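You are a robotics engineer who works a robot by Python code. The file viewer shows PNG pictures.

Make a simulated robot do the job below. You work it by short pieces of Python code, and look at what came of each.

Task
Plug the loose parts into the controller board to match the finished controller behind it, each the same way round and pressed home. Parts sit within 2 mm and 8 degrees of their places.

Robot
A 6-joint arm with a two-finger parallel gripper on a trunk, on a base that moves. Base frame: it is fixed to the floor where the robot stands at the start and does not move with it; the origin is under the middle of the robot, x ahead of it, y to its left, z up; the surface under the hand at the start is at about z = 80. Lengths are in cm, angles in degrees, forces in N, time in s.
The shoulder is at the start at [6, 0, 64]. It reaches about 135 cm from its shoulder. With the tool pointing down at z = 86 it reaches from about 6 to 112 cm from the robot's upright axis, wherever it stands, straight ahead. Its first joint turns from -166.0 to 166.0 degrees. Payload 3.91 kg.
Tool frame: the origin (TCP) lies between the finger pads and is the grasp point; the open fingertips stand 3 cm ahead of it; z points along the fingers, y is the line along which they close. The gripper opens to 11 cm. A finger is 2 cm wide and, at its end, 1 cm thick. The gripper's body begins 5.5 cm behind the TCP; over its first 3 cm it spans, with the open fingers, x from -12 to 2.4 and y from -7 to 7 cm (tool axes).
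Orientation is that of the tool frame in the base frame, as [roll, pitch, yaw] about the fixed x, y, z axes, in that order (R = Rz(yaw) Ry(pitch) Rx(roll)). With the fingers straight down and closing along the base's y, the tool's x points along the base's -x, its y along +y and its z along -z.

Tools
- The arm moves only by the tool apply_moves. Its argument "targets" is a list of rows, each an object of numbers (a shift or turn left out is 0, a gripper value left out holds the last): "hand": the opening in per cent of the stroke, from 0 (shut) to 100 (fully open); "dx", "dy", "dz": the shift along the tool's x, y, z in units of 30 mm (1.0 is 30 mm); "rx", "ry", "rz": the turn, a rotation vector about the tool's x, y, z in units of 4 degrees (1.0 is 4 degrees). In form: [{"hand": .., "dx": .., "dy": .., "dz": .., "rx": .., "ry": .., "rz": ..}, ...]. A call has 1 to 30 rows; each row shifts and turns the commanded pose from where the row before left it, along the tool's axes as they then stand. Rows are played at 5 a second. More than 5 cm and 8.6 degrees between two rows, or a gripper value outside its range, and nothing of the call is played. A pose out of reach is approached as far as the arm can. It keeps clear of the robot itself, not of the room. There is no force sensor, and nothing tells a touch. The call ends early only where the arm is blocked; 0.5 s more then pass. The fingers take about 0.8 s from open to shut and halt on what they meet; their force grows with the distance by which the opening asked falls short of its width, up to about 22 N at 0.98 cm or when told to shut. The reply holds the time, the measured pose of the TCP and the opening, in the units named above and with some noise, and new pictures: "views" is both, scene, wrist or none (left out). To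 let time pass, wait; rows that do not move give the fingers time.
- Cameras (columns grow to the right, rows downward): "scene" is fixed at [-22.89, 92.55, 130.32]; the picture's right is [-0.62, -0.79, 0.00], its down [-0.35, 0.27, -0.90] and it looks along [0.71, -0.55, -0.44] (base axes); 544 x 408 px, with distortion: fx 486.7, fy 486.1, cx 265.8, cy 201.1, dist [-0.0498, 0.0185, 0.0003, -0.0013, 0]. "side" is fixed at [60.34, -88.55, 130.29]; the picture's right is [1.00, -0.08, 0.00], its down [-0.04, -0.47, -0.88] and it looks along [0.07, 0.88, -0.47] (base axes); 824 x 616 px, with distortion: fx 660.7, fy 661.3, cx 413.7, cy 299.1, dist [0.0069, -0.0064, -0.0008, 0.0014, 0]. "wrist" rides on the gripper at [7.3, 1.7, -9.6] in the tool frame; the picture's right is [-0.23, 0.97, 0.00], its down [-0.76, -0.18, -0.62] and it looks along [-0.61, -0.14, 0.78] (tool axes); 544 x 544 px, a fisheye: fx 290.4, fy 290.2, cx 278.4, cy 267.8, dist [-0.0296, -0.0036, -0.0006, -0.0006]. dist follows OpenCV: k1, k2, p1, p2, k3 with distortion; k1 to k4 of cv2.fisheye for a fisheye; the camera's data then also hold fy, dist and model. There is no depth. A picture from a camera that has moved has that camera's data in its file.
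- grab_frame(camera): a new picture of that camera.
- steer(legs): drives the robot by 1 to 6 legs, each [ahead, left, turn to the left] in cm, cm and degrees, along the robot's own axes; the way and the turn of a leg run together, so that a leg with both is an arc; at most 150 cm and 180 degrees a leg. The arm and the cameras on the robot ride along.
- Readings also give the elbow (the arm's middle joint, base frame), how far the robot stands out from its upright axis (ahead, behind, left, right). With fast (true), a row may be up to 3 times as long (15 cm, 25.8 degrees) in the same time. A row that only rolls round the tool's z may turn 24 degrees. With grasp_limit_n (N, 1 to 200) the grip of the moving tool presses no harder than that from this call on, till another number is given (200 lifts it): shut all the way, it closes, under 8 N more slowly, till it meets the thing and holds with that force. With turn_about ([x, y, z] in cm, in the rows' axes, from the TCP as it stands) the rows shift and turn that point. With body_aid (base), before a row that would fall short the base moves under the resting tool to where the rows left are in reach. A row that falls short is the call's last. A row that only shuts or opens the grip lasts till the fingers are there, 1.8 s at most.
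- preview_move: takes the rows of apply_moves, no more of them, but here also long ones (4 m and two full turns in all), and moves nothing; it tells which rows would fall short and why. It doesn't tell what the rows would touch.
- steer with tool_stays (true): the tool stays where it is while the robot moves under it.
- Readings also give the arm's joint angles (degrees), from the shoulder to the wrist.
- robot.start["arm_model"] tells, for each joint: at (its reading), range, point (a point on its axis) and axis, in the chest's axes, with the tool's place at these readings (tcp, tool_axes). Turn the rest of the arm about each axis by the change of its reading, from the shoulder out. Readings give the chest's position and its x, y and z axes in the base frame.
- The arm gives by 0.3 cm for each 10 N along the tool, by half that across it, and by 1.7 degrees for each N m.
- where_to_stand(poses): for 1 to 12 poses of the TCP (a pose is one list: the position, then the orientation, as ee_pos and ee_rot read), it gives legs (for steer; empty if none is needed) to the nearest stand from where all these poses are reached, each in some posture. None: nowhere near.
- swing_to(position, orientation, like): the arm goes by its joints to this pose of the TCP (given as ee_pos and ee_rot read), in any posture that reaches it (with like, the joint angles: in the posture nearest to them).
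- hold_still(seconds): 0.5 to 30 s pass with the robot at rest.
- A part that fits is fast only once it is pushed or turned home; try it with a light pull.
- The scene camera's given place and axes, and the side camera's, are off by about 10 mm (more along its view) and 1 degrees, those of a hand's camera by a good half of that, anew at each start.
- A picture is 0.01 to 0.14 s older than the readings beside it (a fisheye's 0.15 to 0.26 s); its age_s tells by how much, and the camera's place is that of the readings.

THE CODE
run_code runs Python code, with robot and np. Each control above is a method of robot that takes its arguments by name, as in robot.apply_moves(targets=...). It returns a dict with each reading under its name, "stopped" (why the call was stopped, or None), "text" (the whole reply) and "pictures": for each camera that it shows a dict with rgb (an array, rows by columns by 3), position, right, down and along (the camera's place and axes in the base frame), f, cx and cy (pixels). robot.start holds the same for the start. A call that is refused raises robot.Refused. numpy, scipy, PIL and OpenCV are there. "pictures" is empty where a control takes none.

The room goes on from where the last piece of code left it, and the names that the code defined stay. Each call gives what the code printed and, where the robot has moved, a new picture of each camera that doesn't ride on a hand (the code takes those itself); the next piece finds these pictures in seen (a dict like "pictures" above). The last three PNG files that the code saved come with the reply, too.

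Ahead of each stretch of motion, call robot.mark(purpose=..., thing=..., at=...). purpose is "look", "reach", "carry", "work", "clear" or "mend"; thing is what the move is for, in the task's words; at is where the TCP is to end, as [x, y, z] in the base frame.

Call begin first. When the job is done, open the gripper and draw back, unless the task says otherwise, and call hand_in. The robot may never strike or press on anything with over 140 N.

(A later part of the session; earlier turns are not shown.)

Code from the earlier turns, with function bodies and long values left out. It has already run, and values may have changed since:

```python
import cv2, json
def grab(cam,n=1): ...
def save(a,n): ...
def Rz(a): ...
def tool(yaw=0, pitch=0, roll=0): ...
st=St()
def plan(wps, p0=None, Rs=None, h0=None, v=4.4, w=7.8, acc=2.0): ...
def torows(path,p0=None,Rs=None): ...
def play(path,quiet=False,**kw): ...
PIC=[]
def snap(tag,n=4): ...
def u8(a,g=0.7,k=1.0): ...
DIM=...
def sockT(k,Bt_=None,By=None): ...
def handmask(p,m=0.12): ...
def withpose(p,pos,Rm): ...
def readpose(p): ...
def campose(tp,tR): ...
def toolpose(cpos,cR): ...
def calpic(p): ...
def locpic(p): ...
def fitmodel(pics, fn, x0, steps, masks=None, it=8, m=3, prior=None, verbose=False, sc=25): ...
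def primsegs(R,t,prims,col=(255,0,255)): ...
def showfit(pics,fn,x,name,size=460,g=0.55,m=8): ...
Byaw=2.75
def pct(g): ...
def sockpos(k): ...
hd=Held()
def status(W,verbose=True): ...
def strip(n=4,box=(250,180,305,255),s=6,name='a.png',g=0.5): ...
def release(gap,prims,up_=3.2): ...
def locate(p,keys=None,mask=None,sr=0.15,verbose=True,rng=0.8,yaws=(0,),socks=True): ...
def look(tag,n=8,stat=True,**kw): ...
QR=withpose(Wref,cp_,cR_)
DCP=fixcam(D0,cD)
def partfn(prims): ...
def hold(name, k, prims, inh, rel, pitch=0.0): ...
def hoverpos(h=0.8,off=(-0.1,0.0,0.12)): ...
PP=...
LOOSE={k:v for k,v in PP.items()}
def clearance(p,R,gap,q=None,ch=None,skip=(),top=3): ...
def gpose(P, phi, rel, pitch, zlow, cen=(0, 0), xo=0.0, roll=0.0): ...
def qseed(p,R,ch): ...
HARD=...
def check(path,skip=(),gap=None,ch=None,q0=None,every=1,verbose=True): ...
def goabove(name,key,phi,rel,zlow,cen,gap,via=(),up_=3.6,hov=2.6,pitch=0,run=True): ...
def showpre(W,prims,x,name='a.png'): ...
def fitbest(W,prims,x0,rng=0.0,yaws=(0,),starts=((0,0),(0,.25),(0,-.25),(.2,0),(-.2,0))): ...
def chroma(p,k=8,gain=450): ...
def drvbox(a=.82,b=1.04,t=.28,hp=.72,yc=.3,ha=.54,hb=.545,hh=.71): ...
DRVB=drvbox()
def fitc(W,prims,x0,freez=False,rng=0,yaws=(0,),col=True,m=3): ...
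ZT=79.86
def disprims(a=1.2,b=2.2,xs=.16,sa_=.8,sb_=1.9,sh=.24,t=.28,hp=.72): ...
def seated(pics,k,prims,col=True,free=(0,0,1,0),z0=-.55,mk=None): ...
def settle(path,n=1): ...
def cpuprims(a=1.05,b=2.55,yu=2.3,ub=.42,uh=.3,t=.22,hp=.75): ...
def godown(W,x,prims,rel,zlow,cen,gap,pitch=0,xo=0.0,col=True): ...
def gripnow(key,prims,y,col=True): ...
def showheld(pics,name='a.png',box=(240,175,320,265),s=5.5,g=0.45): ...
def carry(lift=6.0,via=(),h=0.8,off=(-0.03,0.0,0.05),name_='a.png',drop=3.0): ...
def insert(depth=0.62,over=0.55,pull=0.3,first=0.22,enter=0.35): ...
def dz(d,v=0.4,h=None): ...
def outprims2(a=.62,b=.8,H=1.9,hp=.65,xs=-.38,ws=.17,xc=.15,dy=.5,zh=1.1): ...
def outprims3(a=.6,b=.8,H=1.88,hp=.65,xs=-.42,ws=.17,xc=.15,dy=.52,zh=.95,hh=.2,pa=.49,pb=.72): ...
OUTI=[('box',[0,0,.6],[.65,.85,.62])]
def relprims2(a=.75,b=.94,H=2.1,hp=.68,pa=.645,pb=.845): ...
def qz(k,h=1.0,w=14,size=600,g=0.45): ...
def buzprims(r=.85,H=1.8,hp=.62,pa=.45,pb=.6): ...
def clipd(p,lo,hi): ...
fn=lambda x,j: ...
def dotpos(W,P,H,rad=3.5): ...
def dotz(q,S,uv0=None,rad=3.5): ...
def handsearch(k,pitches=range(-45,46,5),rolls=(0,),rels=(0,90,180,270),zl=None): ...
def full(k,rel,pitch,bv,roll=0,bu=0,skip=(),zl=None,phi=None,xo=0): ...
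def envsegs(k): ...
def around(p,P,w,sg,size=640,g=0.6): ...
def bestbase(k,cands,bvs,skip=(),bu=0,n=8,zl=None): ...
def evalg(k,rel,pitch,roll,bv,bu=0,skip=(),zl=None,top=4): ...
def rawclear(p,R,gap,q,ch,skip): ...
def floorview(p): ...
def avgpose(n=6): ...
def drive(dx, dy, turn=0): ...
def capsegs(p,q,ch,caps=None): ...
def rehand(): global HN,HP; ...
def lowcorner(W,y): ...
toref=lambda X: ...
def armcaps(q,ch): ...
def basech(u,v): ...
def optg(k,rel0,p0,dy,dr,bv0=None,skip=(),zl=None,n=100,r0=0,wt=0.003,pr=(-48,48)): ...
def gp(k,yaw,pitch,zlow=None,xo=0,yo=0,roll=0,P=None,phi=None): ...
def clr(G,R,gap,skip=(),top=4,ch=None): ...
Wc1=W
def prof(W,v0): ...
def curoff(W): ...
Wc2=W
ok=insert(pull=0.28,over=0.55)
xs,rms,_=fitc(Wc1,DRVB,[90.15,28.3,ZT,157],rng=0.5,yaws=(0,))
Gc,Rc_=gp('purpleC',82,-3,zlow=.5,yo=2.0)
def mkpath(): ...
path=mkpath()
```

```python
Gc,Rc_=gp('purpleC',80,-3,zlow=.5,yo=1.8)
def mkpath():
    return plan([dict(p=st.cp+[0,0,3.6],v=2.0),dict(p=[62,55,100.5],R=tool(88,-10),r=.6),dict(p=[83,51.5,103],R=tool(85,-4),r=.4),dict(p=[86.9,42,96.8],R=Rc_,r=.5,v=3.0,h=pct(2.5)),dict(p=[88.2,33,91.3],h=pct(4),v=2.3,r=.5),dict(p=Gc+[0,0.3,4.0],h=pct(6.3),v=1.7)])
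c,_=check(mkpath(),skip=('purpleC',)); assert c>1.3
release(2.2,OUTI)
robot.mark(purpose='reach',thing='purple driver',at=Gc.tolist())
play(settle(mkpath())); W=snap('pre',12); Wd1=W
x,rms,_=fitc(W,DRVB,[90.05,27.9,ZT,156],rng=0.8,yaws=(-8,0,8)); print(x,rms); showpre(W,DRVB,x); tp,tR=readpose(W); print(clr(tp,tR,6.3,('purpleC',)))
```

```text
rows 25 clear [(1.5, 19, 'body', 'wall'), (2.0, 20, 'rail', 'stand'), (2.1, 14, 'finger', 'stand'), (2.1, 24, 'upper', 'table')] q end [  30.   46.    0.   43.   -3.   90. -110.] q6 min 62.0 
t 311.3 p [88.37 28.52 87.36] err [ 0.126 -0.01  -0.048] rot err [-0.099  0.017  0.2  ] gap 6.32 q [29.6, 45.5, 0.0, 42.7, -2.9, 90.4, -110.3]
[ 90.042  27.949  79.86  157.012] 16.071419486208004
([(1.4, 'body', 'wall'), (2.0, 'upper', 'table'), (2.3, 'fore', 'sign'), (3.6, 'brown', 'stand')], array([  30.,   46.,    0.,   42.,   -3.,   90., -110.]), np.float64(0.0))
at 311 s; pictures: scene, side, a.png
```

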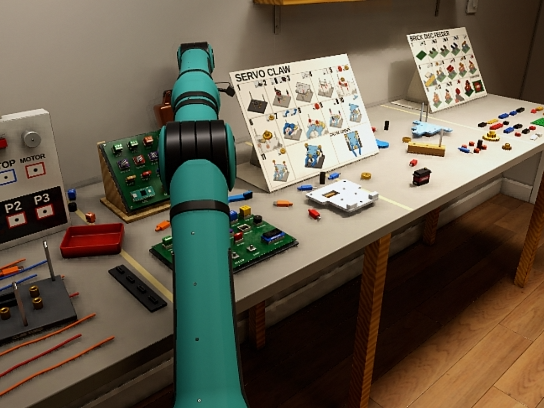

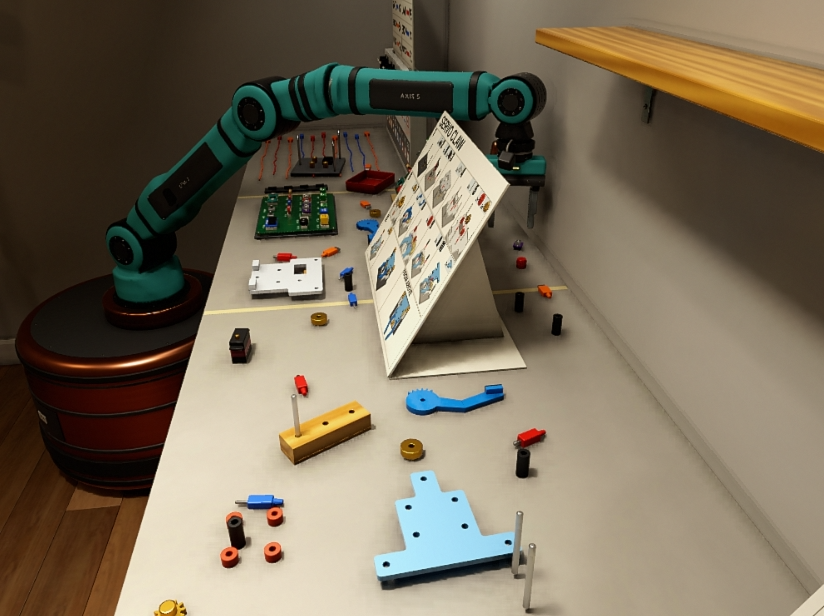

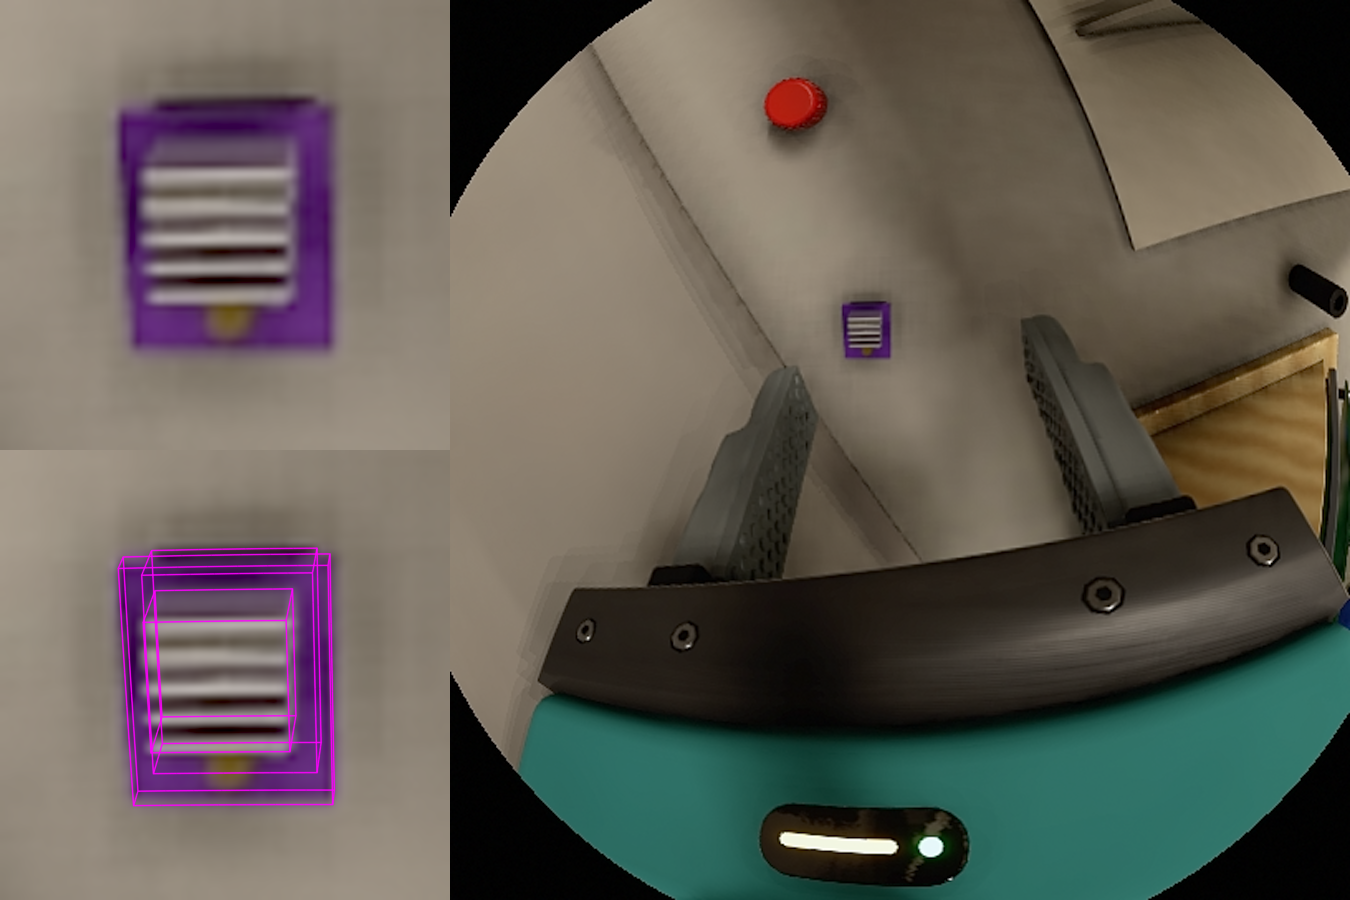

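```python
xd=x.copy(); op,orr=curoff(Wd1)
G,R=gp('purpleC',80,-3,zlow=.55,yo=1.75,P=xd[:2],phi=xd[3])
play(settle(plan([dict(p=G-0.6*op,h=pct(6.6),v=1.1)],acc=1.5)),quiet=True)
W=snap('at',10); y,rms,_=fitc(W,DRVB,xd,rng=0.25); tp,tR=readpose(W); print(y,tR.T@(y[:3]-tp),tp-st.cp,tp[2]-3-ZT); Wd2=W
inh=tR.T@(y[:3]+[0,0,.85]-tp); assert abs(inh[0])<0.45 and -2.2<inh[1]<-1.3 and 0.25<tp[2]-3-ZT<0.8
gaps=[5.8,5.2,4.6,4.0,3.4,2.8,2.3,1.9,1.9,1.9]
play([(st.cp.copy(),st.cR.copy(),pct(g)) for g in gaps],quiet=True)
W=snap('slid',10); Wd3=W; P0=tp+tR@[inh[0],-0.1,3.4]
y,rms,_=fitc(W,DRVB,[P0[0],P0[1],ZT,169],rng=0.5,yaws=(-8,0)); tp,tR=readpose(W); print(y,rms,tR.T@(y[:3]-tp),st.last['finger_gap']); showpre(W,DRVB,y)
```

```text
[ 90.012  27.894  79.86  157.196] [-0.068 -1.791  3.493] [ 0.084  0.069 -0.146] 0.48981134060881004
[ 88.236  28.008  79.86  169.855] 17.672396391688295 [ 0.047 -0.092  3.513] 1.94
at 316 s; pictures: scene, side, a.png
```

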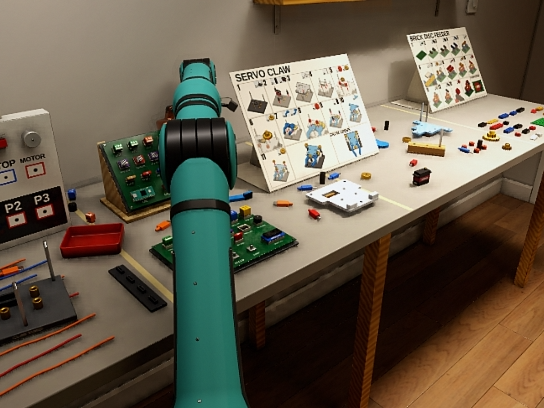

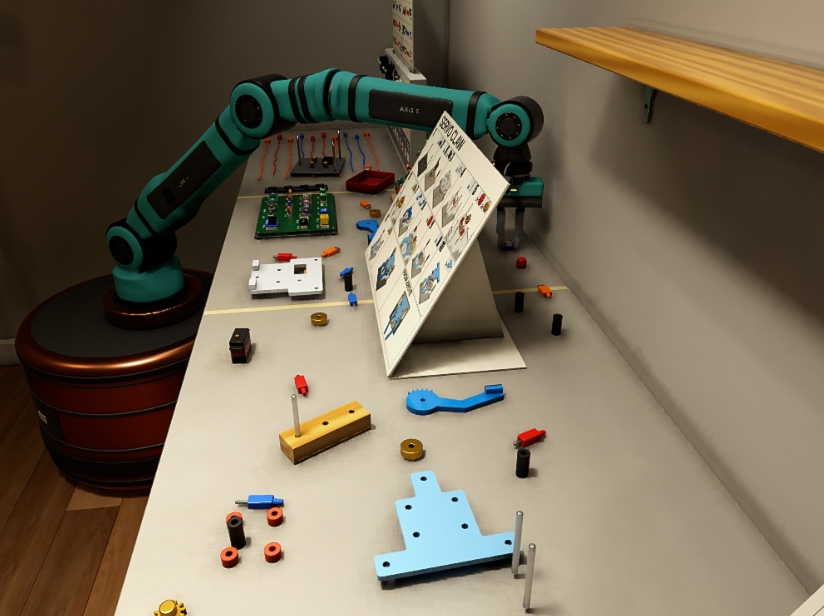

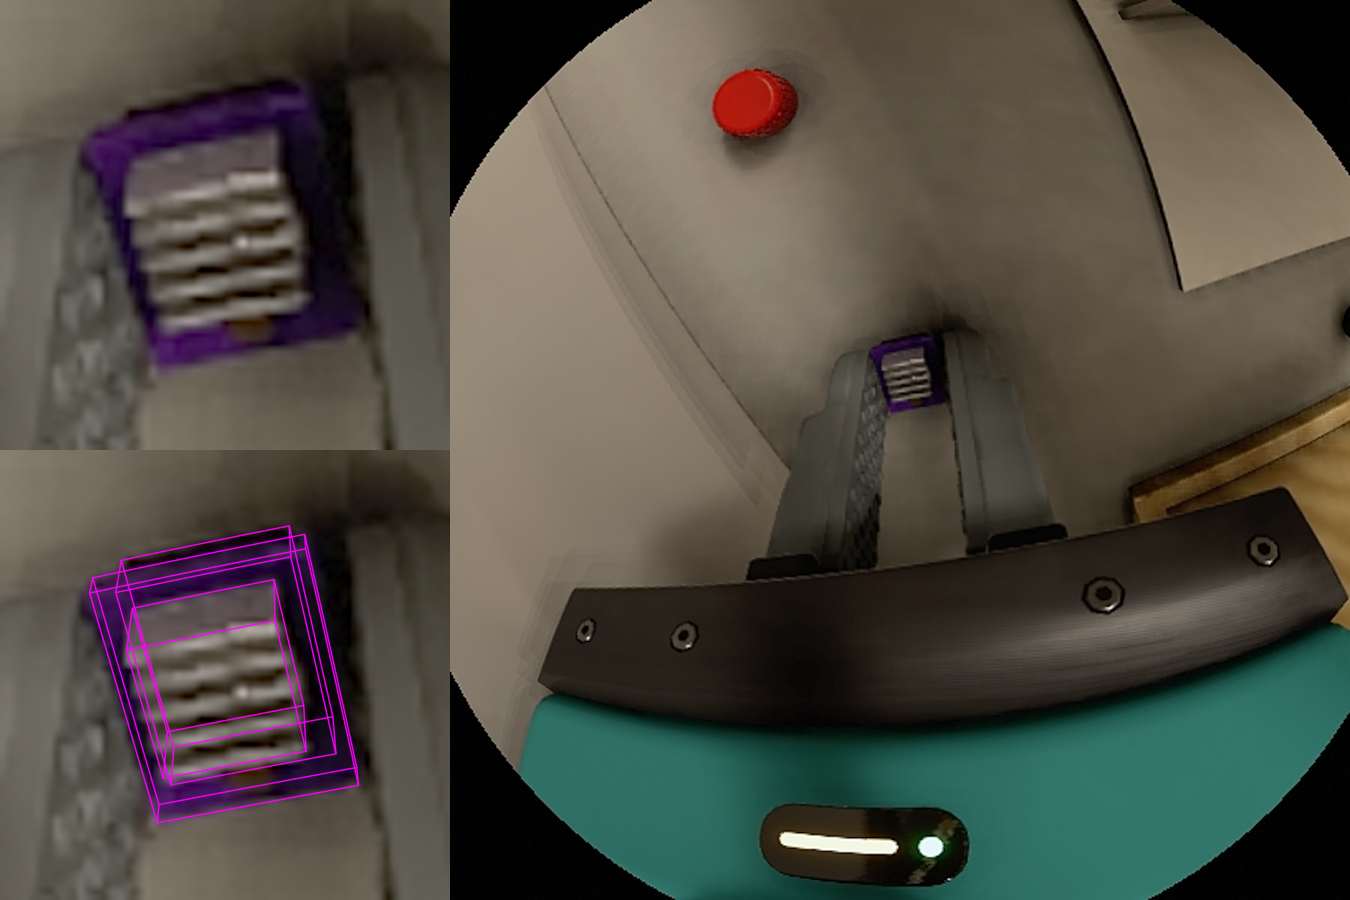

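```python
p0=st.cp.copy()
play([(p0,st.cR.copy(),pct(2.3)),(p0+[0.02,0,0.15],st.cR.copy(),pct(2.3)),(p0+[0.04,0,0.45],st.cR.copy(),pct(2.3)),(p0+[0.05,0,0.7],st.cR.copy(),pct(2.3)),(p0+[0.05,0,0.7],st.cR.copy(),pct(2.3))],quiet=True)
W=snap('at',10); y,rms,_=fitc(W,DRVB,y,rng=0.25); tp,tR=readpose(W); lc=lowcorner(W,y); print(y,tR.T@(y[:3]-tp),tp-st.cp); print(lc); Wd4=W
if 1.08<lc[0,2]<1.3:
    inh=tR.T@(y[:3]-tp); inh2=gripnow('purpleC',DRVB,y); Wd5=PIC[-1]
    save(np.hstack([showfit([calpic(Wd4)],partfn(DRVB),y,None,size=500,m=12),showfit([calpic(Wd5)],partfn(DRVB),y,None,size=500,m=12)]),'a.png')
```

```text
[ 88.33   28.029  79.86  169.738] [-0.072  0.006  4.437] [ 0.14  -0.074  0.099]
[[-0.003 -1.002  1.387]
 [-0.015  0.996  1.491]]
at 318 s; pictures: scene, side
```

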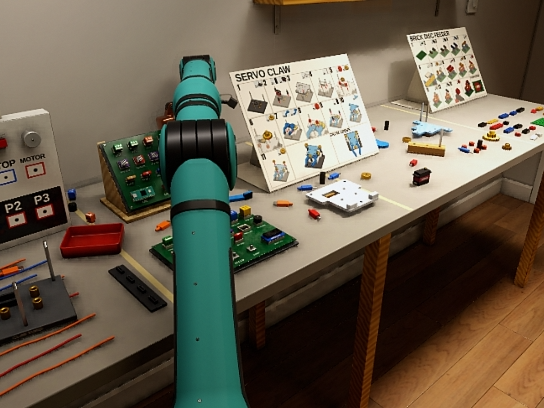

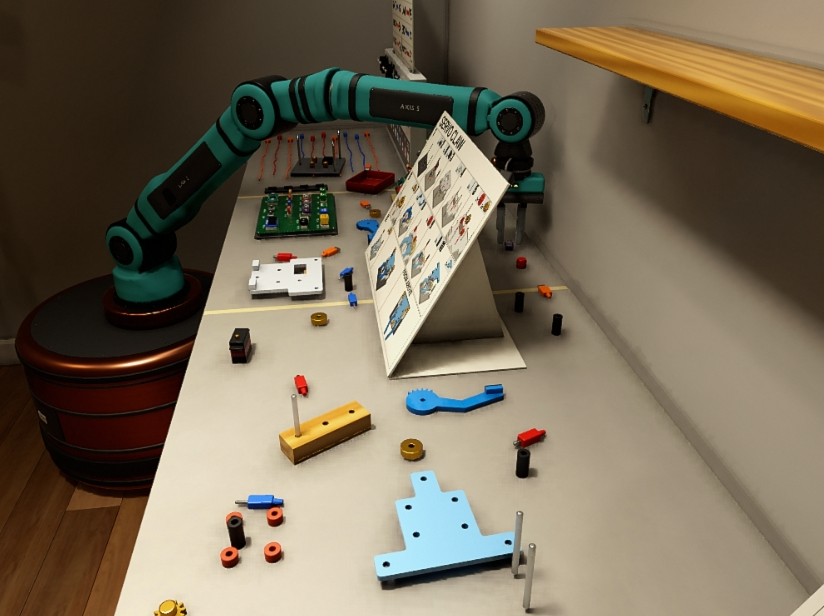

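```python
play(settle(plan([dict(p=st.cp+[0,0,-0.16],v=0.2)],acc=1)),quiet=True)
W=snap('at',10); y,rms,_=fitc(W,DRVB,y,rng=0.25); tp,tR=readpose(W); lc=lowcorner(W,y); print(y,tR.T@(y[:3]-tp),tp-st.cp); print(lc); Wd4=W
if 1.02<lc[0,2]<1.28:
    inh=tR.T@(y[:3]-tp); inh2=gripnow('purpleC',DRVB,y); Wd5=PIC[-1]
    save(np.hstack([showfit([calpic(Wd4)],partfn(DRVB),y,None,size=500,m=12),showfit([calpic(Wd5)],partfn(DRVB),y,None,size=500,m=12)]),'a.png')
```

```text
[ 88.352  27.963  79.86  170.034] [ 0.027 -0.012  4.074] [ 0.151 -0.056 -0.109]
[[ 0.012 -1.082  1.019]
 [ 0.01   0.916  1.124]]
at 318 s; pictures: scene, side
```

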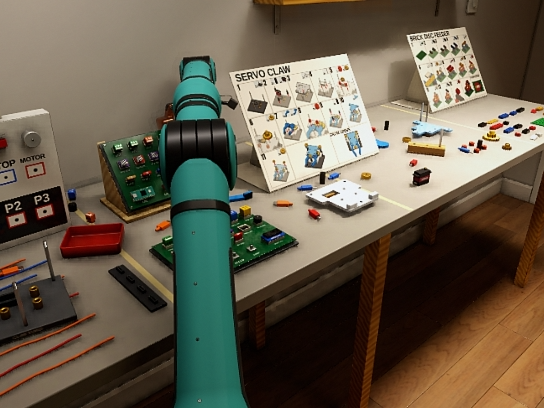

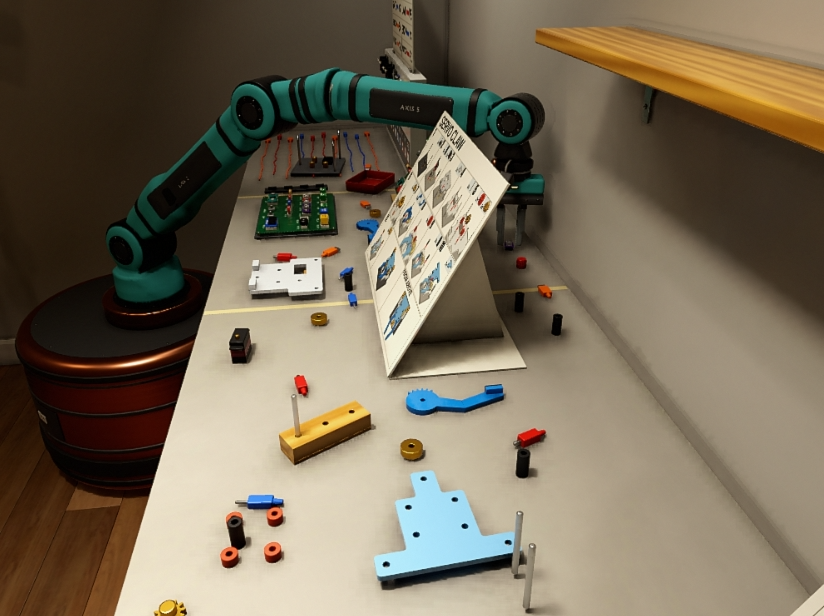

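```python
play(settle(plan([dict(p=st.cp+[0,0,0.06],v=0.2)],acc=1)),quiet=True)
W=snap('at',10); y,rms,_=fitc(W,DRVB,y); tp,tR=readpose(W); lc=lowcorner(W,y); print(y,tR.T@(y[:3]-tp),tp-st.cp); print(lc); Wd4=W
inh=tR.T@(y[:3]-tp); inh2=gripnow('purpleC',DRVB,y); Wd5=PIC[-1]
save(np.hstack([showfit([calpic(Wd4)],partfn(DRVB),y,None,size=500,m=12),showfit([calpic(Wd5)],partfn(DRVB),y,None,size=500,m=12)]),'a.png')
```

```text
[ 88.241  28.025  79.86  169.969] [-0.021 -0.041  4.199] [ 0.003 -0.03  -0.041]
[[ 0.044 -1.041  1.147]
 [ 0.038  0.957  1.251]]
t 319.8 p [88.15 28.11 84.1 ] err [-0.083 -0.148  0.004] rot err [-0.313 -0.047  0.105] gap 1.02 q [29.8, 44.9, 0.0, 47.2, -2.9, 86.2, -110.3]
gripped [ 88.148  28.014  79.86  170.286] in tool [-0.046 -0.007  4.19 ] yaw 0.3173894883728394 [-0.07  -0.054 -0.05 ]
at 320 s; pictures: scene, side, a.png
```

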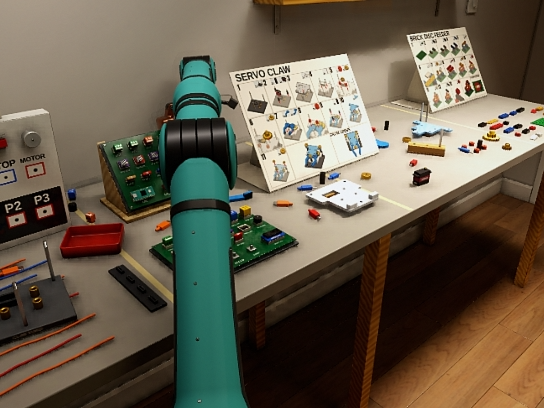

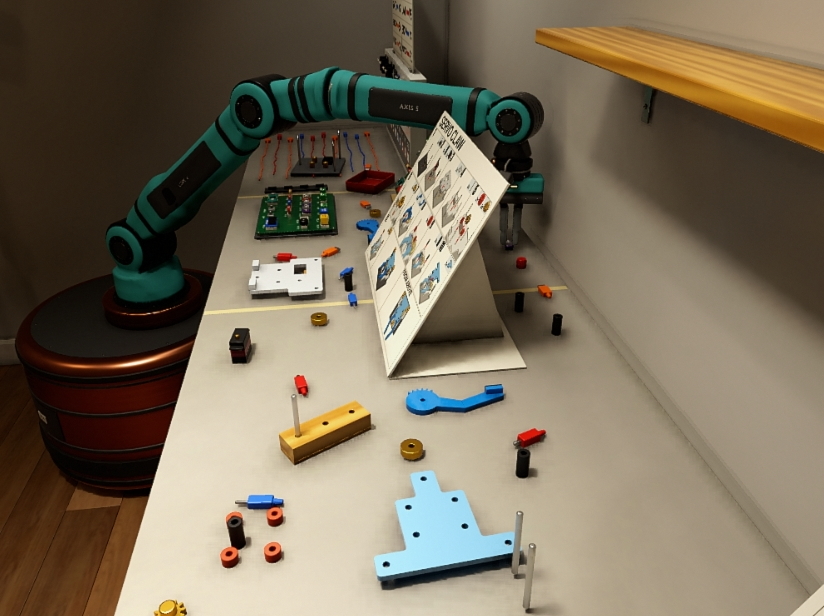

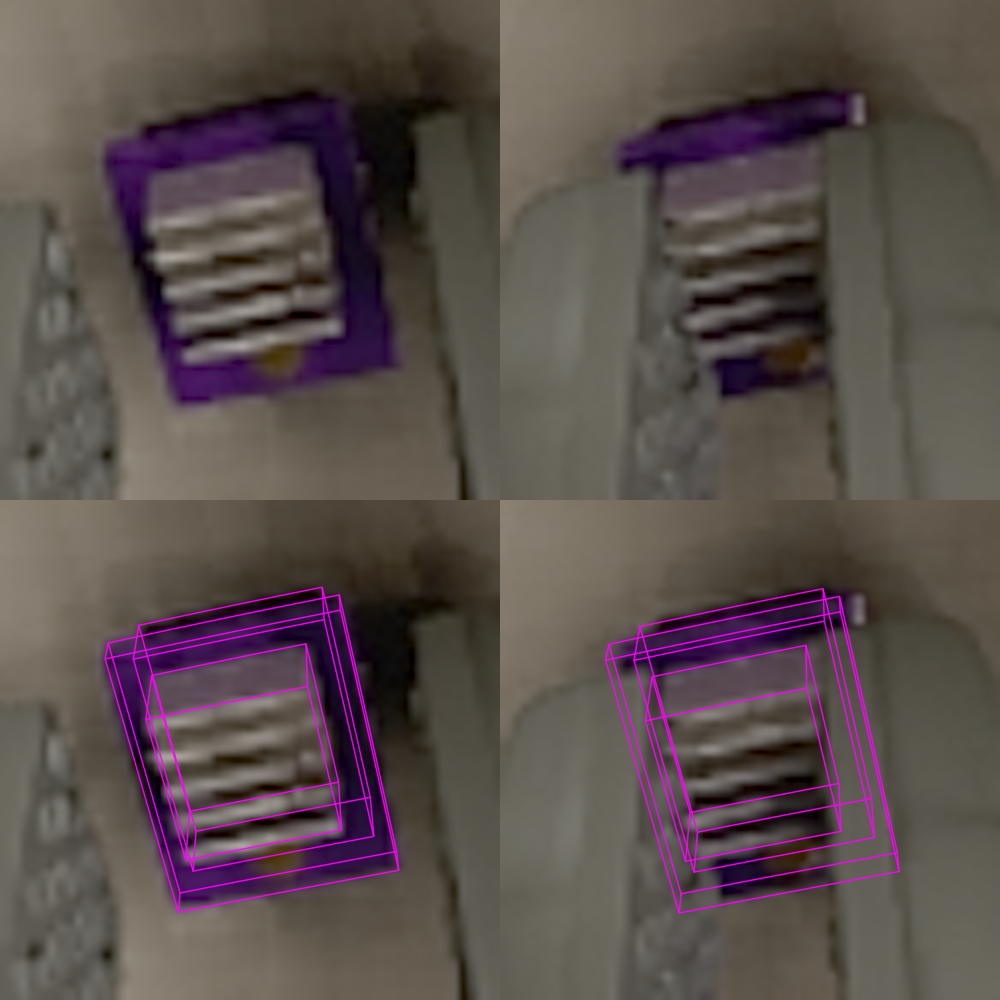

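```python
hold('purple driver','DRV1',DRVB,[-0.035,0,4.2],90,-3)
H=hoverpos(0.8,(0.1,0.05,-0.05)); p0=st.cp.copy()
path=plan([dict(p=p0+[0,0,1.2],v=1.1,r=0),dict(p=p0+[0,0.4,3.6],v=1.7,r=.4),dict(p=[88.2,33,91.5],v=2.3,r=.5),dict(p=[86.9,42,97.8],r=.5,v=3.0),dict(p=[83,51.5,104],R=tool(78,-3),r=.4,v=3.3),dict(p=[63,55,101.5],R=tool(25,-3),r=.6),dict(p=[51,58,95],R=tool(-45,-3),r=.6),dict(p=H+[0,0,3.2],R=hd.Rdes),dict(p=H,v=1.5)])
c,_=check(path,gap=1.0); assert c>1.2
robot.mark(purpose='carry',thing=hd.name,at=(H-[0,0,1.35]).tolist())
play(settle(path)); W=look('hover',rng=1.2); showheld([Wd4,Wd5,W],'a.png')
```

```text
rows 38 clear [(1.5, 3, 'body', 'wall'), (1.8, 1, 'fore', 'sign'), (2.5, 3, 'upper', 'table'), (2.5, 4, 'rail', 'stand')] q end [ 25.  -6.   0. 118.   3.  69.  60.] q6 min 69.0 
t 328.9 p [48.15 58.59 86.68] err [ 0.23  -0.076 -0.094] rot err [-0.095 -0.105 -0.055] gap 1.02 q [25.4, -5.4, 0.0, 117.5, 2.8, 69.2, 60.0]
locate hover socks 0 labels 3 coarse [-0.042 -0.152] rms 0.037 tool-read [ 0.014  0.138 -0.04 ] [-0.004  0.072  0.241]
   plug-socket (board axes) [ 0.097 -0.022  0.583] rot [-0.074 -0.04   0.267] actual-cmd [ 0.196  0.038 -0.267]
at 329 s; pictures: scene, side, a.png
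```

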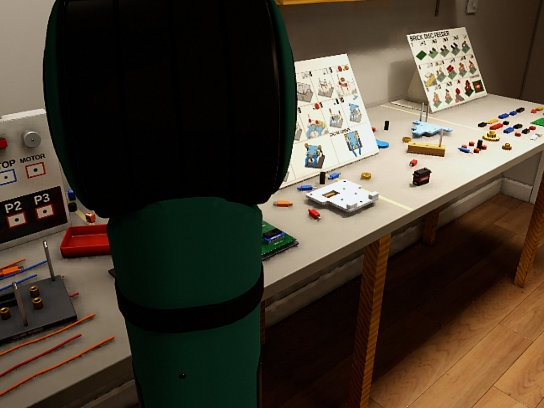

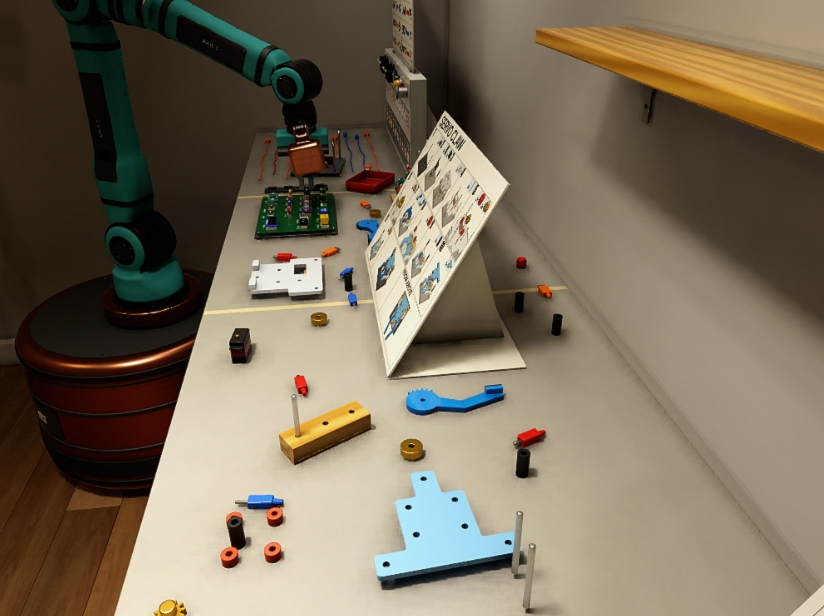

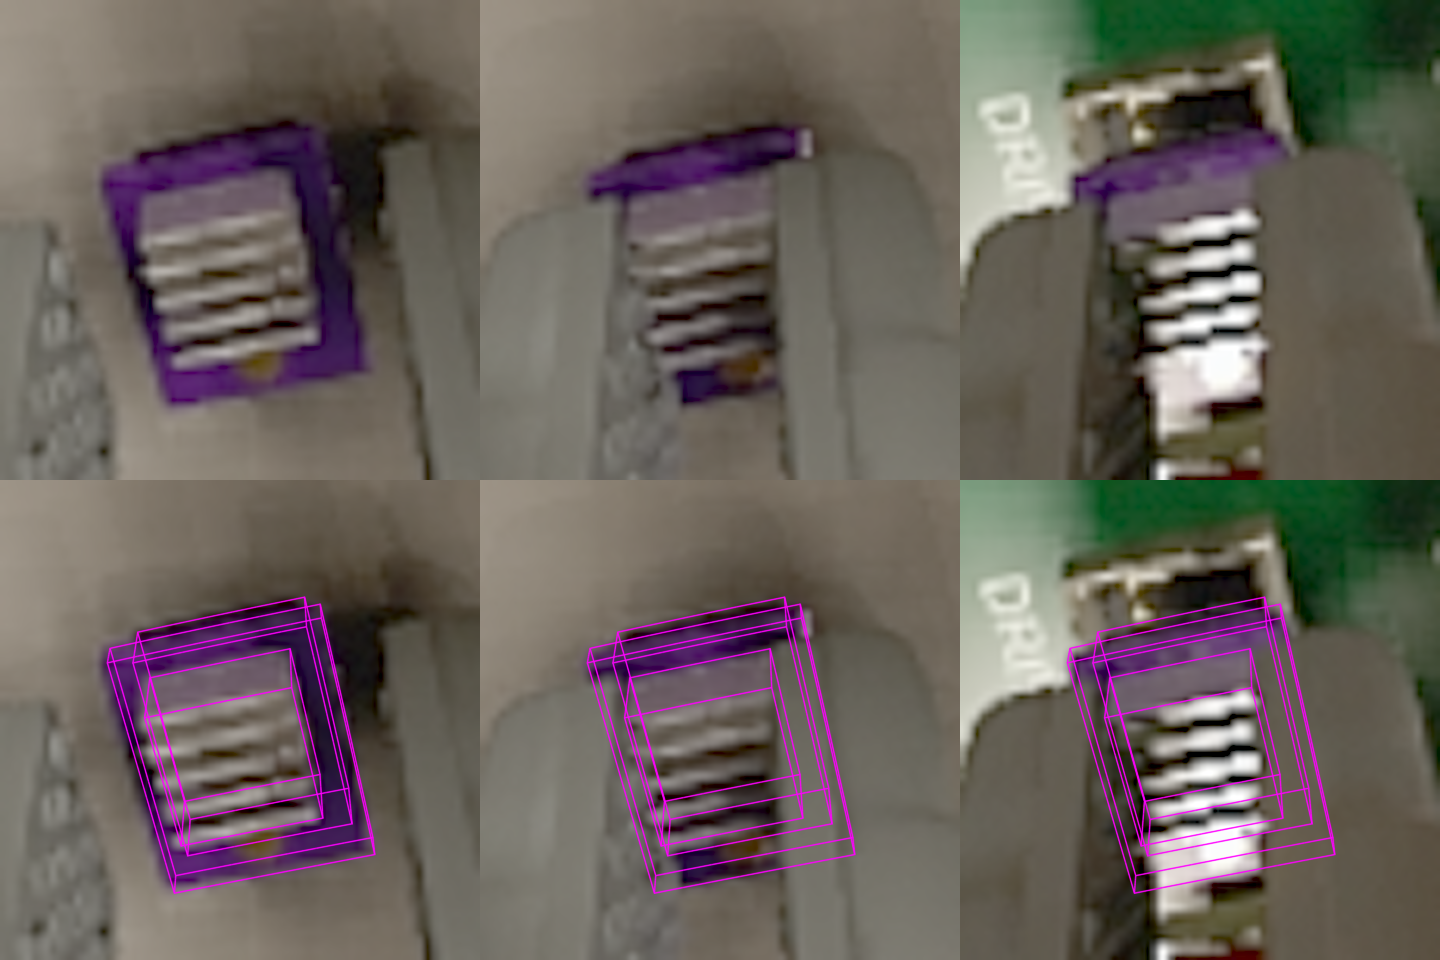

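```python
def look(tag,n=8,stat=True,**kw):
    W=snap(tag,n); locate(W,**kw); rp,rR=readpose(W)
    if 'loc' in W: tp,tR=toolpose(*W['loc']); hd.lastoff=(tp-rp,tR@rR.T)
    else: W['loc']=campose(rp+hd.lastoff[0],hd.lastoff[1]@rR)
    if stat: status(W)
    return W
tp,tR=toolpose(*W['loc']); rp,rR=readpose(W); hd.lastoff=(tp-rp,tR@rR.T)
q=locpic(W); R,t=sockT('DRV1'); d=DIM['DRV']; sg=primsegs(R,t,[('box',[0,0,-.3],[d[0],d[1],.3])])
print(W['ob'].keys())
save(np.hstack([around(q,sockpos('DRV1'),36,sg,600),around(q,sockpos('DRV1'),36,[],600),u8(cv2.resize(W['flt'],(600,600)))]),'a.png')
```

```text
dict_keys(['LOUT1', 'LDRV3', 'LPOT1'])
at 329 s; pictures: a.png
```

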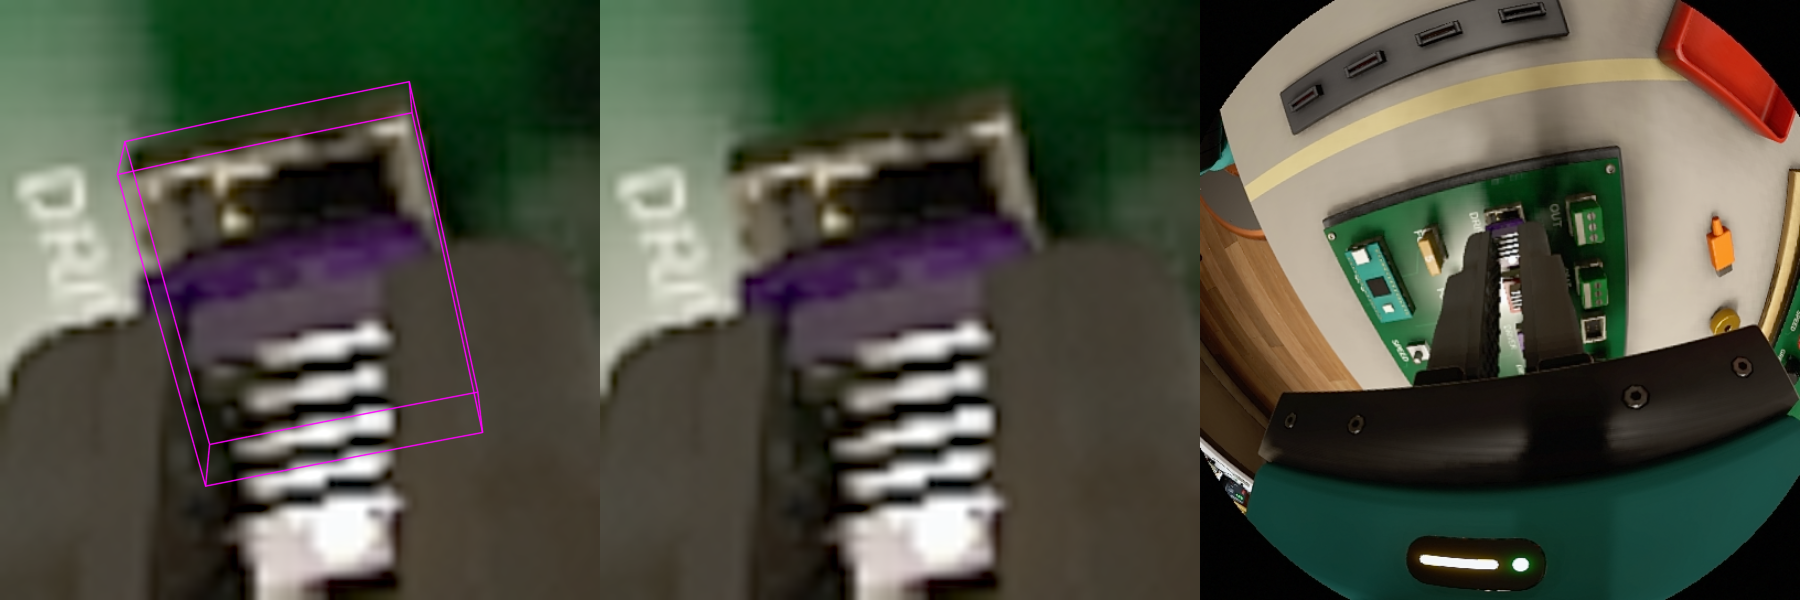

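```python
hd.plug[0]=-0.05
ok=insert(pull=0.3,over=0.5); print(ok)
strip(5,box=(240,175,315,255),s=4.3)
```

```text
locate mouth socks 0 labels 3 coarse [-0.095 -0.105] rms 0.044 tool-read [ 0.051  0.104 -0.03 ] [-0.02   0.001  0.324]
   plug-socket (board axes) [-0.054 -0.066  0.204] rot [-0.049 -0.016 -0.028] actual-cmd [ 0.144 -0.027 -0.283]
locate in socks 0 labels 3 coarse [-0.042 -0.152] rms 0.008 tool-read [ 0.023  0.094 -0.135] [-0.027  0.022  0.218]
   plug-socket (board axes) [-0.02   0.014 -0.367] rot [-0.098 -0.001 -0.161] actual-cmd [ 0.135  0.004 -0.3  ]
locate pressed socks 0 labels 2 coarse [-0.09  -0.205] rms 0.016 tool-read [ 0.069  0.141 -0.128] [-0.028  0.041  0.155]
   plug-socket (board axes) [ 0.007  0.019 -0.593] rot [-0.16   0.034 -0.214] actual-cmd [0.164 0.015 0.244]
locate pull socks 0 labels 2 coarse [-0.092 -0.155] rms 0.016 tool-read [ 0.062  0.109 -0.112] [-0.027  0.041  0.151]
   plug-socket (board axes) [ 0.006  0.019 -0.591] rot [ 0.035  0.16  -0.192] actual-cmd [ 0.172  0.    -0.581]
pressed to -0.593 force 18 N; after pull -0.591 pull 10 N
True
at 332 s; pictures: scene, side, a.png
```

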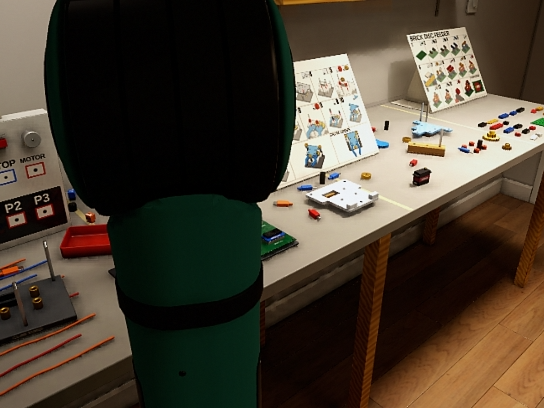

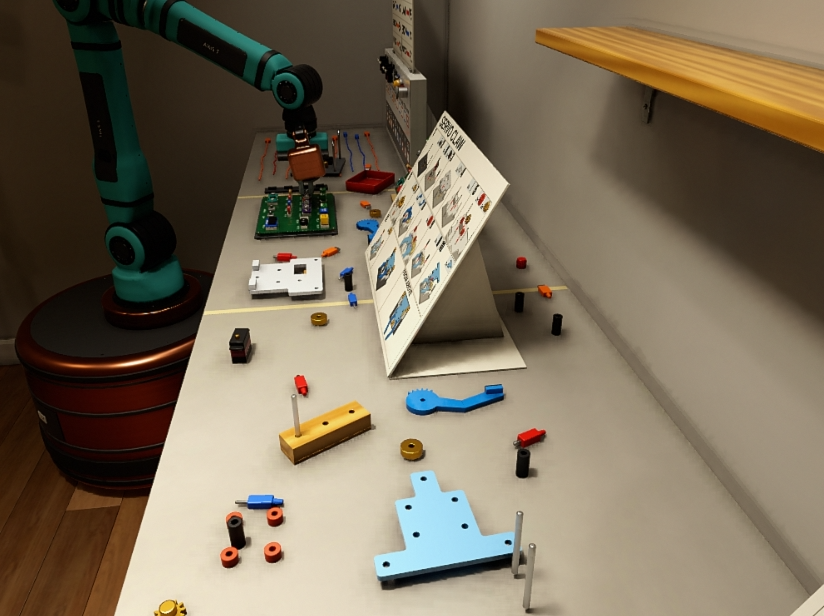

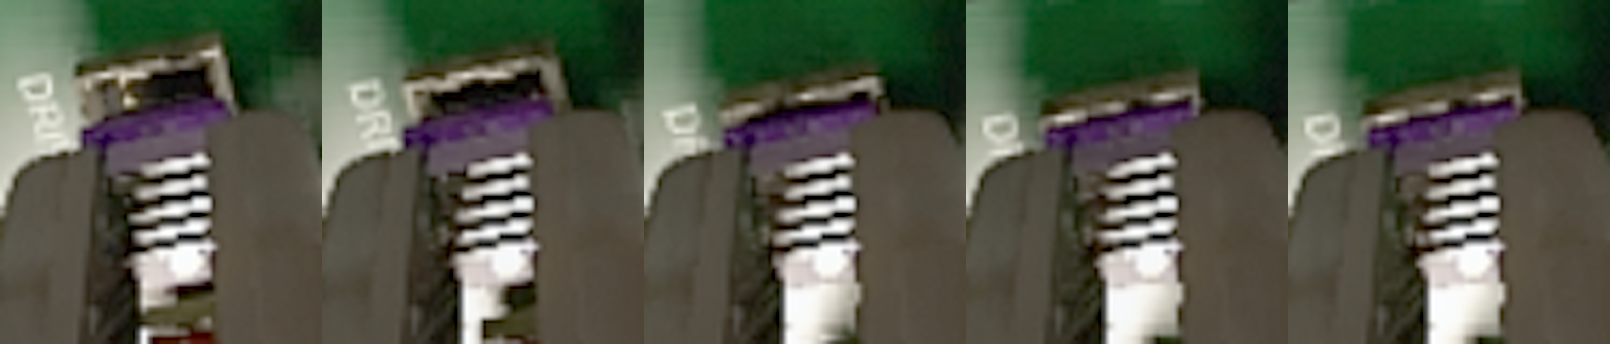

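```python
def knobprims(r=.85,H=1.55): return [('cyl',[0,0,H/2],r,H/2)]
S6=withpose(grab('side',12),*DCP)
fn=lambda x,j:(np.eye(3),x[:3],knobprims(*x[3:5]))
pp=[locpic(Wd1),locpic(Wd3)]
xk,rms,sd,out=fitmodel([chroma(p) for p in pp],fn,[88.8,19.9,ZT,.85,1.5],[.03,.03,0,.02,.03],None,it=16,m=4); print(xk,rms,sd)
fr=lambda x,j:(np.eye(3),sockpos('POT1')+x[:3],knobprims(*x[3:5]))
xr,rms,sd,out=fitmodel([chroma(QR)],fr,[0,0,-.15,xk[3],xk[4]],[.03,.03,0,.02,.03],None,it=12,m=3); print('ref',xr,rms)
a=showfit(pp,fn,xk,None,size=420,m=6,g=0.5); b=showfit([QR],fr,xr,None,size=420,m=6,g=0.5)
c=np.vstack([around(S6,xk[:3]+[0,0,.7],12,[],420),around(S6,xk[:3]+[0,0,.7],12,primsegs(*fn(xk,0)),420)])
save(np.hstack([a,b,c]),'a.png')
```

```text
[88.71  19.422 79.86   0.901  1.328] 16.52785600845891 [0.002 0.002 0.    0.002 0.01 ]
ref [-0.025  0.034 -0.15   0.952  1.343] 18.926319203272353
at 332 s; pictures: a.png
```

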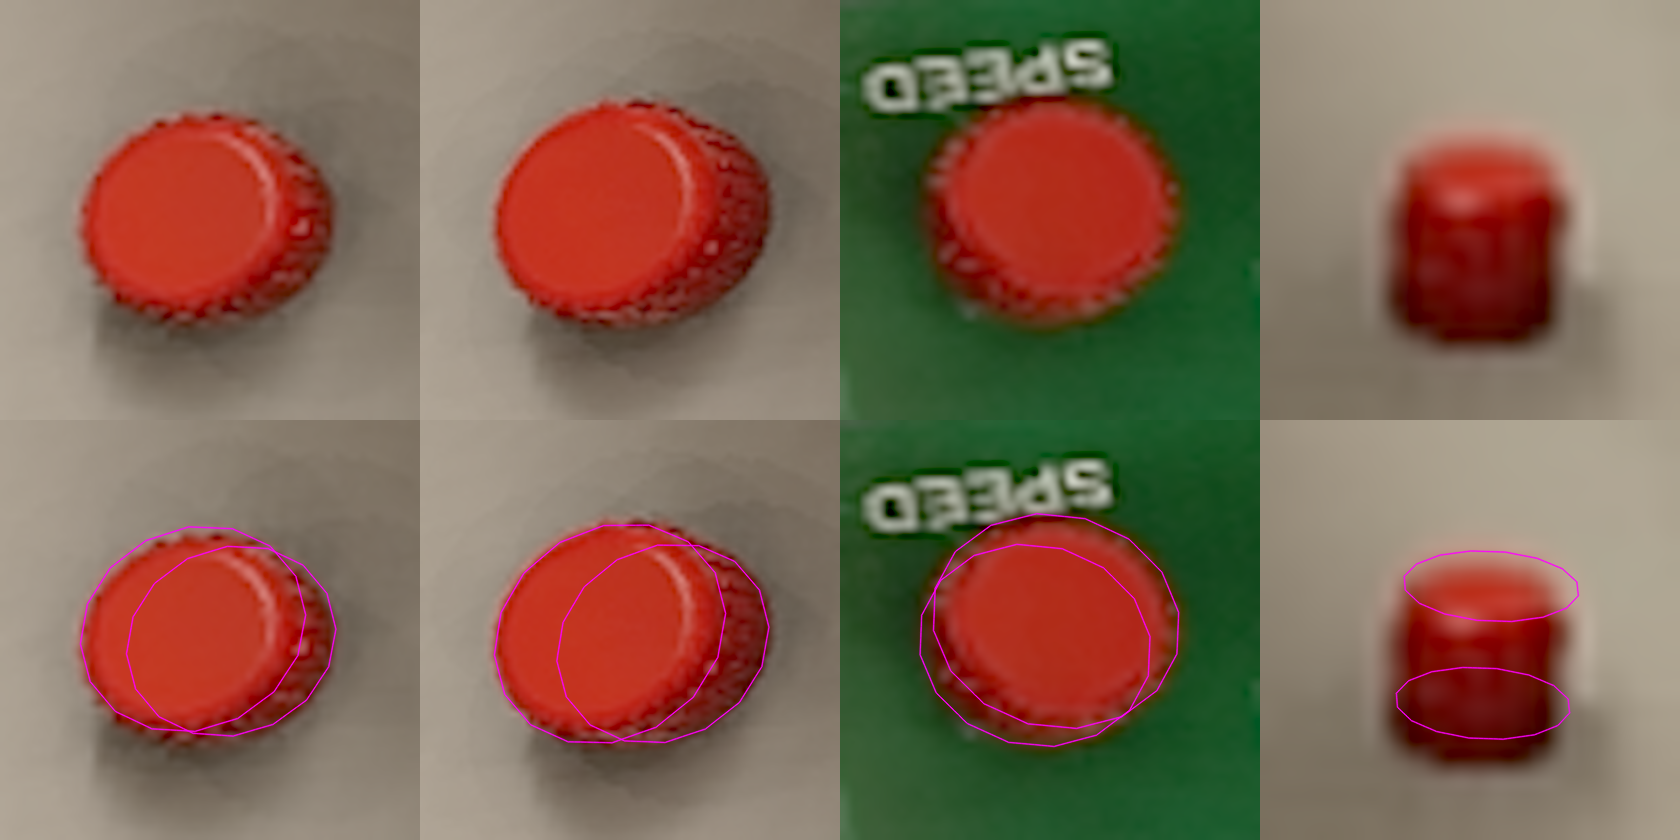

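```python
def knobprims(r=.9,h=1.25,rc=.78,H=1.5): return [('cyl',[0,0,h/2],r,h/2),('cyl',[0,0,(h+H)/2],rc,(H-h)/2)]
fn=lambda x,j:(np.eye(3),x[:3]+(j==1)*np.r_[x[7:9],0],knobprims(*x[3:7]))
xk,rms,sd,out=fitmodel([chroma(p) for p in pp],fn,[88.72,19.42,ZT,.9,1.2,.78,1.5,0,0],[.03,.03,0,.02,.03,.02,.03,.02,.02],None,it=14,m=4,prior=[9,9,9,9,.2,.1,.2,.1,.1]); print(xk,rms,sd)
KNOB=knobprims(*xk[3:7])
fr=lambda x,j:(np.eye(3),sockpos('POT1')+x[:3],KNOB)
xr,rms,sd,out=fitmodel([chroma(QR)],fr,[0,0,-.15],[.03,.03,.03],None,it=12,m=3); print('ref',xr,rms)
a=showfit(pp,fn,xk,None,size=400,m=6,g=0.5); b=showfit([QR],fr,xr,None,size=400,m=6,g=0.5); save(np.hstack([a,b]),'a.png')
good=[p for p in PIC if 'loc' in p and len(p.get('ob',()))>=9 and p['tag'] in('hover','board1','board2')]
print([(i,p['tag'],np.round(p['loc'][0]-sockpos('POT1'),0).tolist()) for i,p in enumerate(good)])
```

```text
[88.764 19.454 79.86   0.933  1.1    0.824  1.445 -0.041 -0.071] 10.9860632559139 [0.003 0.003 0.    0.002 0.015 0.004 0.013 0.002 0.002]
ref [ 0.099 -0.089  0.805] 17.78120171392427
[(0, 'board1', [4.0, -2.0, 22.0]), (1, 'board2', [3.0, 9.0, 18.0]), (2, 'hover', [2.0, 1.0, 14.0]), (3, 'hover', [3.0, -3.0, 14.0]), (4, 'hover', [1.0, 5.0, 14.0]), (5, 'hover', [9.0, 7.0, 14.0]), (6, 'hover', [2.0, -3.0, 13.0]), (7, 'hover', [1.0, 13.0, 13.0]), (8, 'hover', [4.0, -2.0, 14.0]), (9, 'hover', [5.0, -6.0, 13.0]), (10, 'hover', [5.0, -10.0, 14.0]), (11, 'hover', [1.0, -10.0, 14.0]), (12, 'hover', [10.0, 6.0, 16.0]), (13, 'hover', [9.0, -2.0, 16.0]), (14, 'hover', [10.0, 5.0, 15.0])]
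at 332 s; pictures: a.png
```

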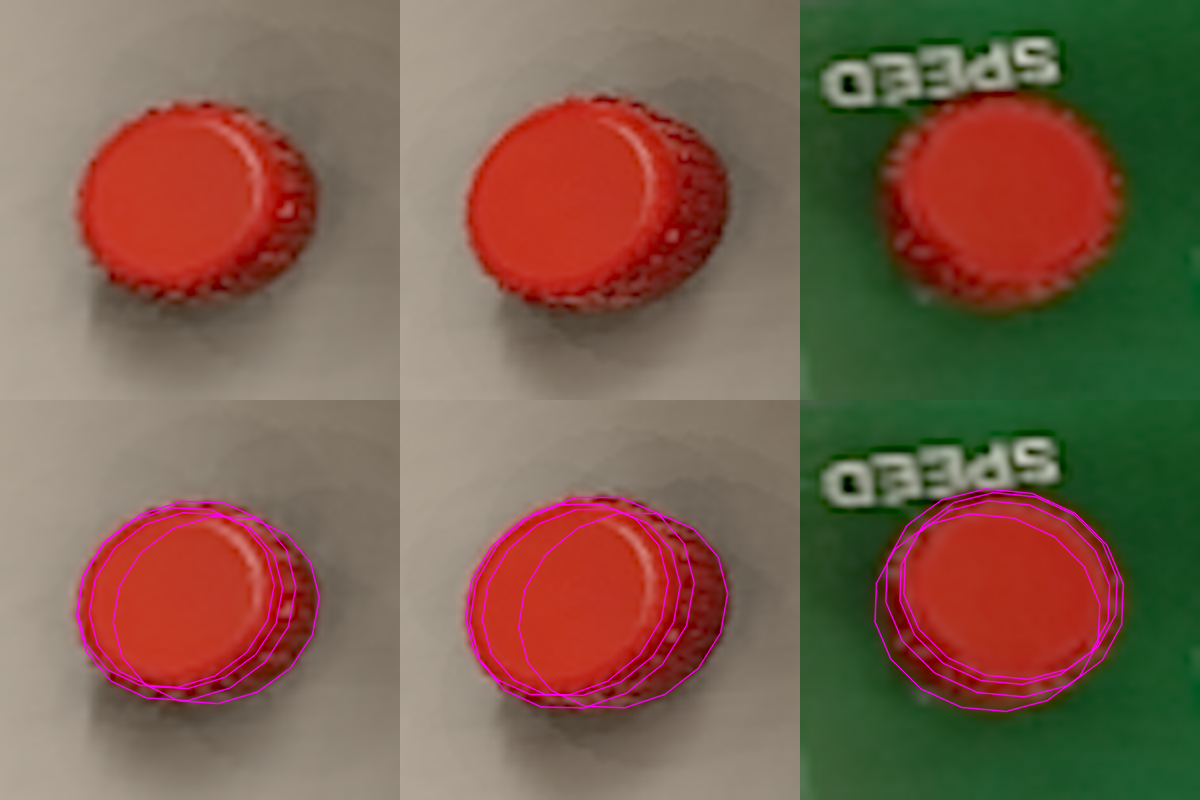

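```python
xr,rms,sd,out=fitmodel([chroma(QR)],fr,[0,0,-.15],[0,0,.03],None,it=12,m=3); print('ref red z',xr,rms,sd)
def potprims(r=.28,top=.7,a=.6,zb=-.19,rb=.33,hb=.1): return [('box',[0,0,(zb-.6)/2],[a,a,(zb+.6)/2]),('cyl',[0,0,(zb+top)/2],r,(top-zb)/2)]
use=[good[i] for i in (2,3,4,6,8,9,12,13,14)]
for k in ('POT1','POT2'):
    fp=lambda x,j:(Rz(Byaw),sockpos(k)+Rz(Byaw)@np.r_[x[:2],0],potprims(*x[2:]))
    pics=[locpic(p) for p in use]; mk=[handmask(p,.1) for p in use]
    xp_,rms,sd,out=fitmodel(pics,fp,[0,0,.28,.7,.6,-.19],[.02,.02,.02,.03,.02,.03],mk,it=8,m=2); print(k,xp_,rms,sd)
    save(showfit([pics[i] for i in (1,3,5,6,7)],fp,xp_,None,size=340,m=6,g=0.5),'a.png' if k=='POT1' else 'b.png')
```

```text
ref red z [0.    0.    0.308] 19.05550284214874 [0.    0.    0.008]
Traceback (most recent call last):
  File "code178", line 7, in <module>
    xp_,rms,sd,out=fitmodel(pics,fp,[0,0,.28,.7,.6,-.19],[.02,.02,.02,.03,.02,.03],mk,it=8,m=2); print(k,xp_,rms,sd)
                   ~~~~~~~~^^^^^^^^^^^^^^^^^^^^^^^^^^^^^^^^^^^^^^^^^^^^^^^^^^^^^^^^^^^^^^^^^^^^
  File "code19", line 59, in fitmodel
    C,keys=cover(p,R,t,pr,box,sig=sig); I=p['flt'][y0:y1,x0_:x1]
           ~~~~~^^^^^^^^^^^^^^^^^^^^^^
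  File "code56", line 14, in cover
    if p['model']=='fisheye': return _cover(p,R,t,prims,box,sig,keys)
                                     ~~~~~~^^^^^^^^^^^^^^^^^^^^^^^^^^
  File "code12", line 33, in cover
    return np.stack(C,-1),keys
           ~~~~~~~~^^^^^^
ValueError: need at least one array to stack
at 332 s; pictures: none, as the robot has not moved
```

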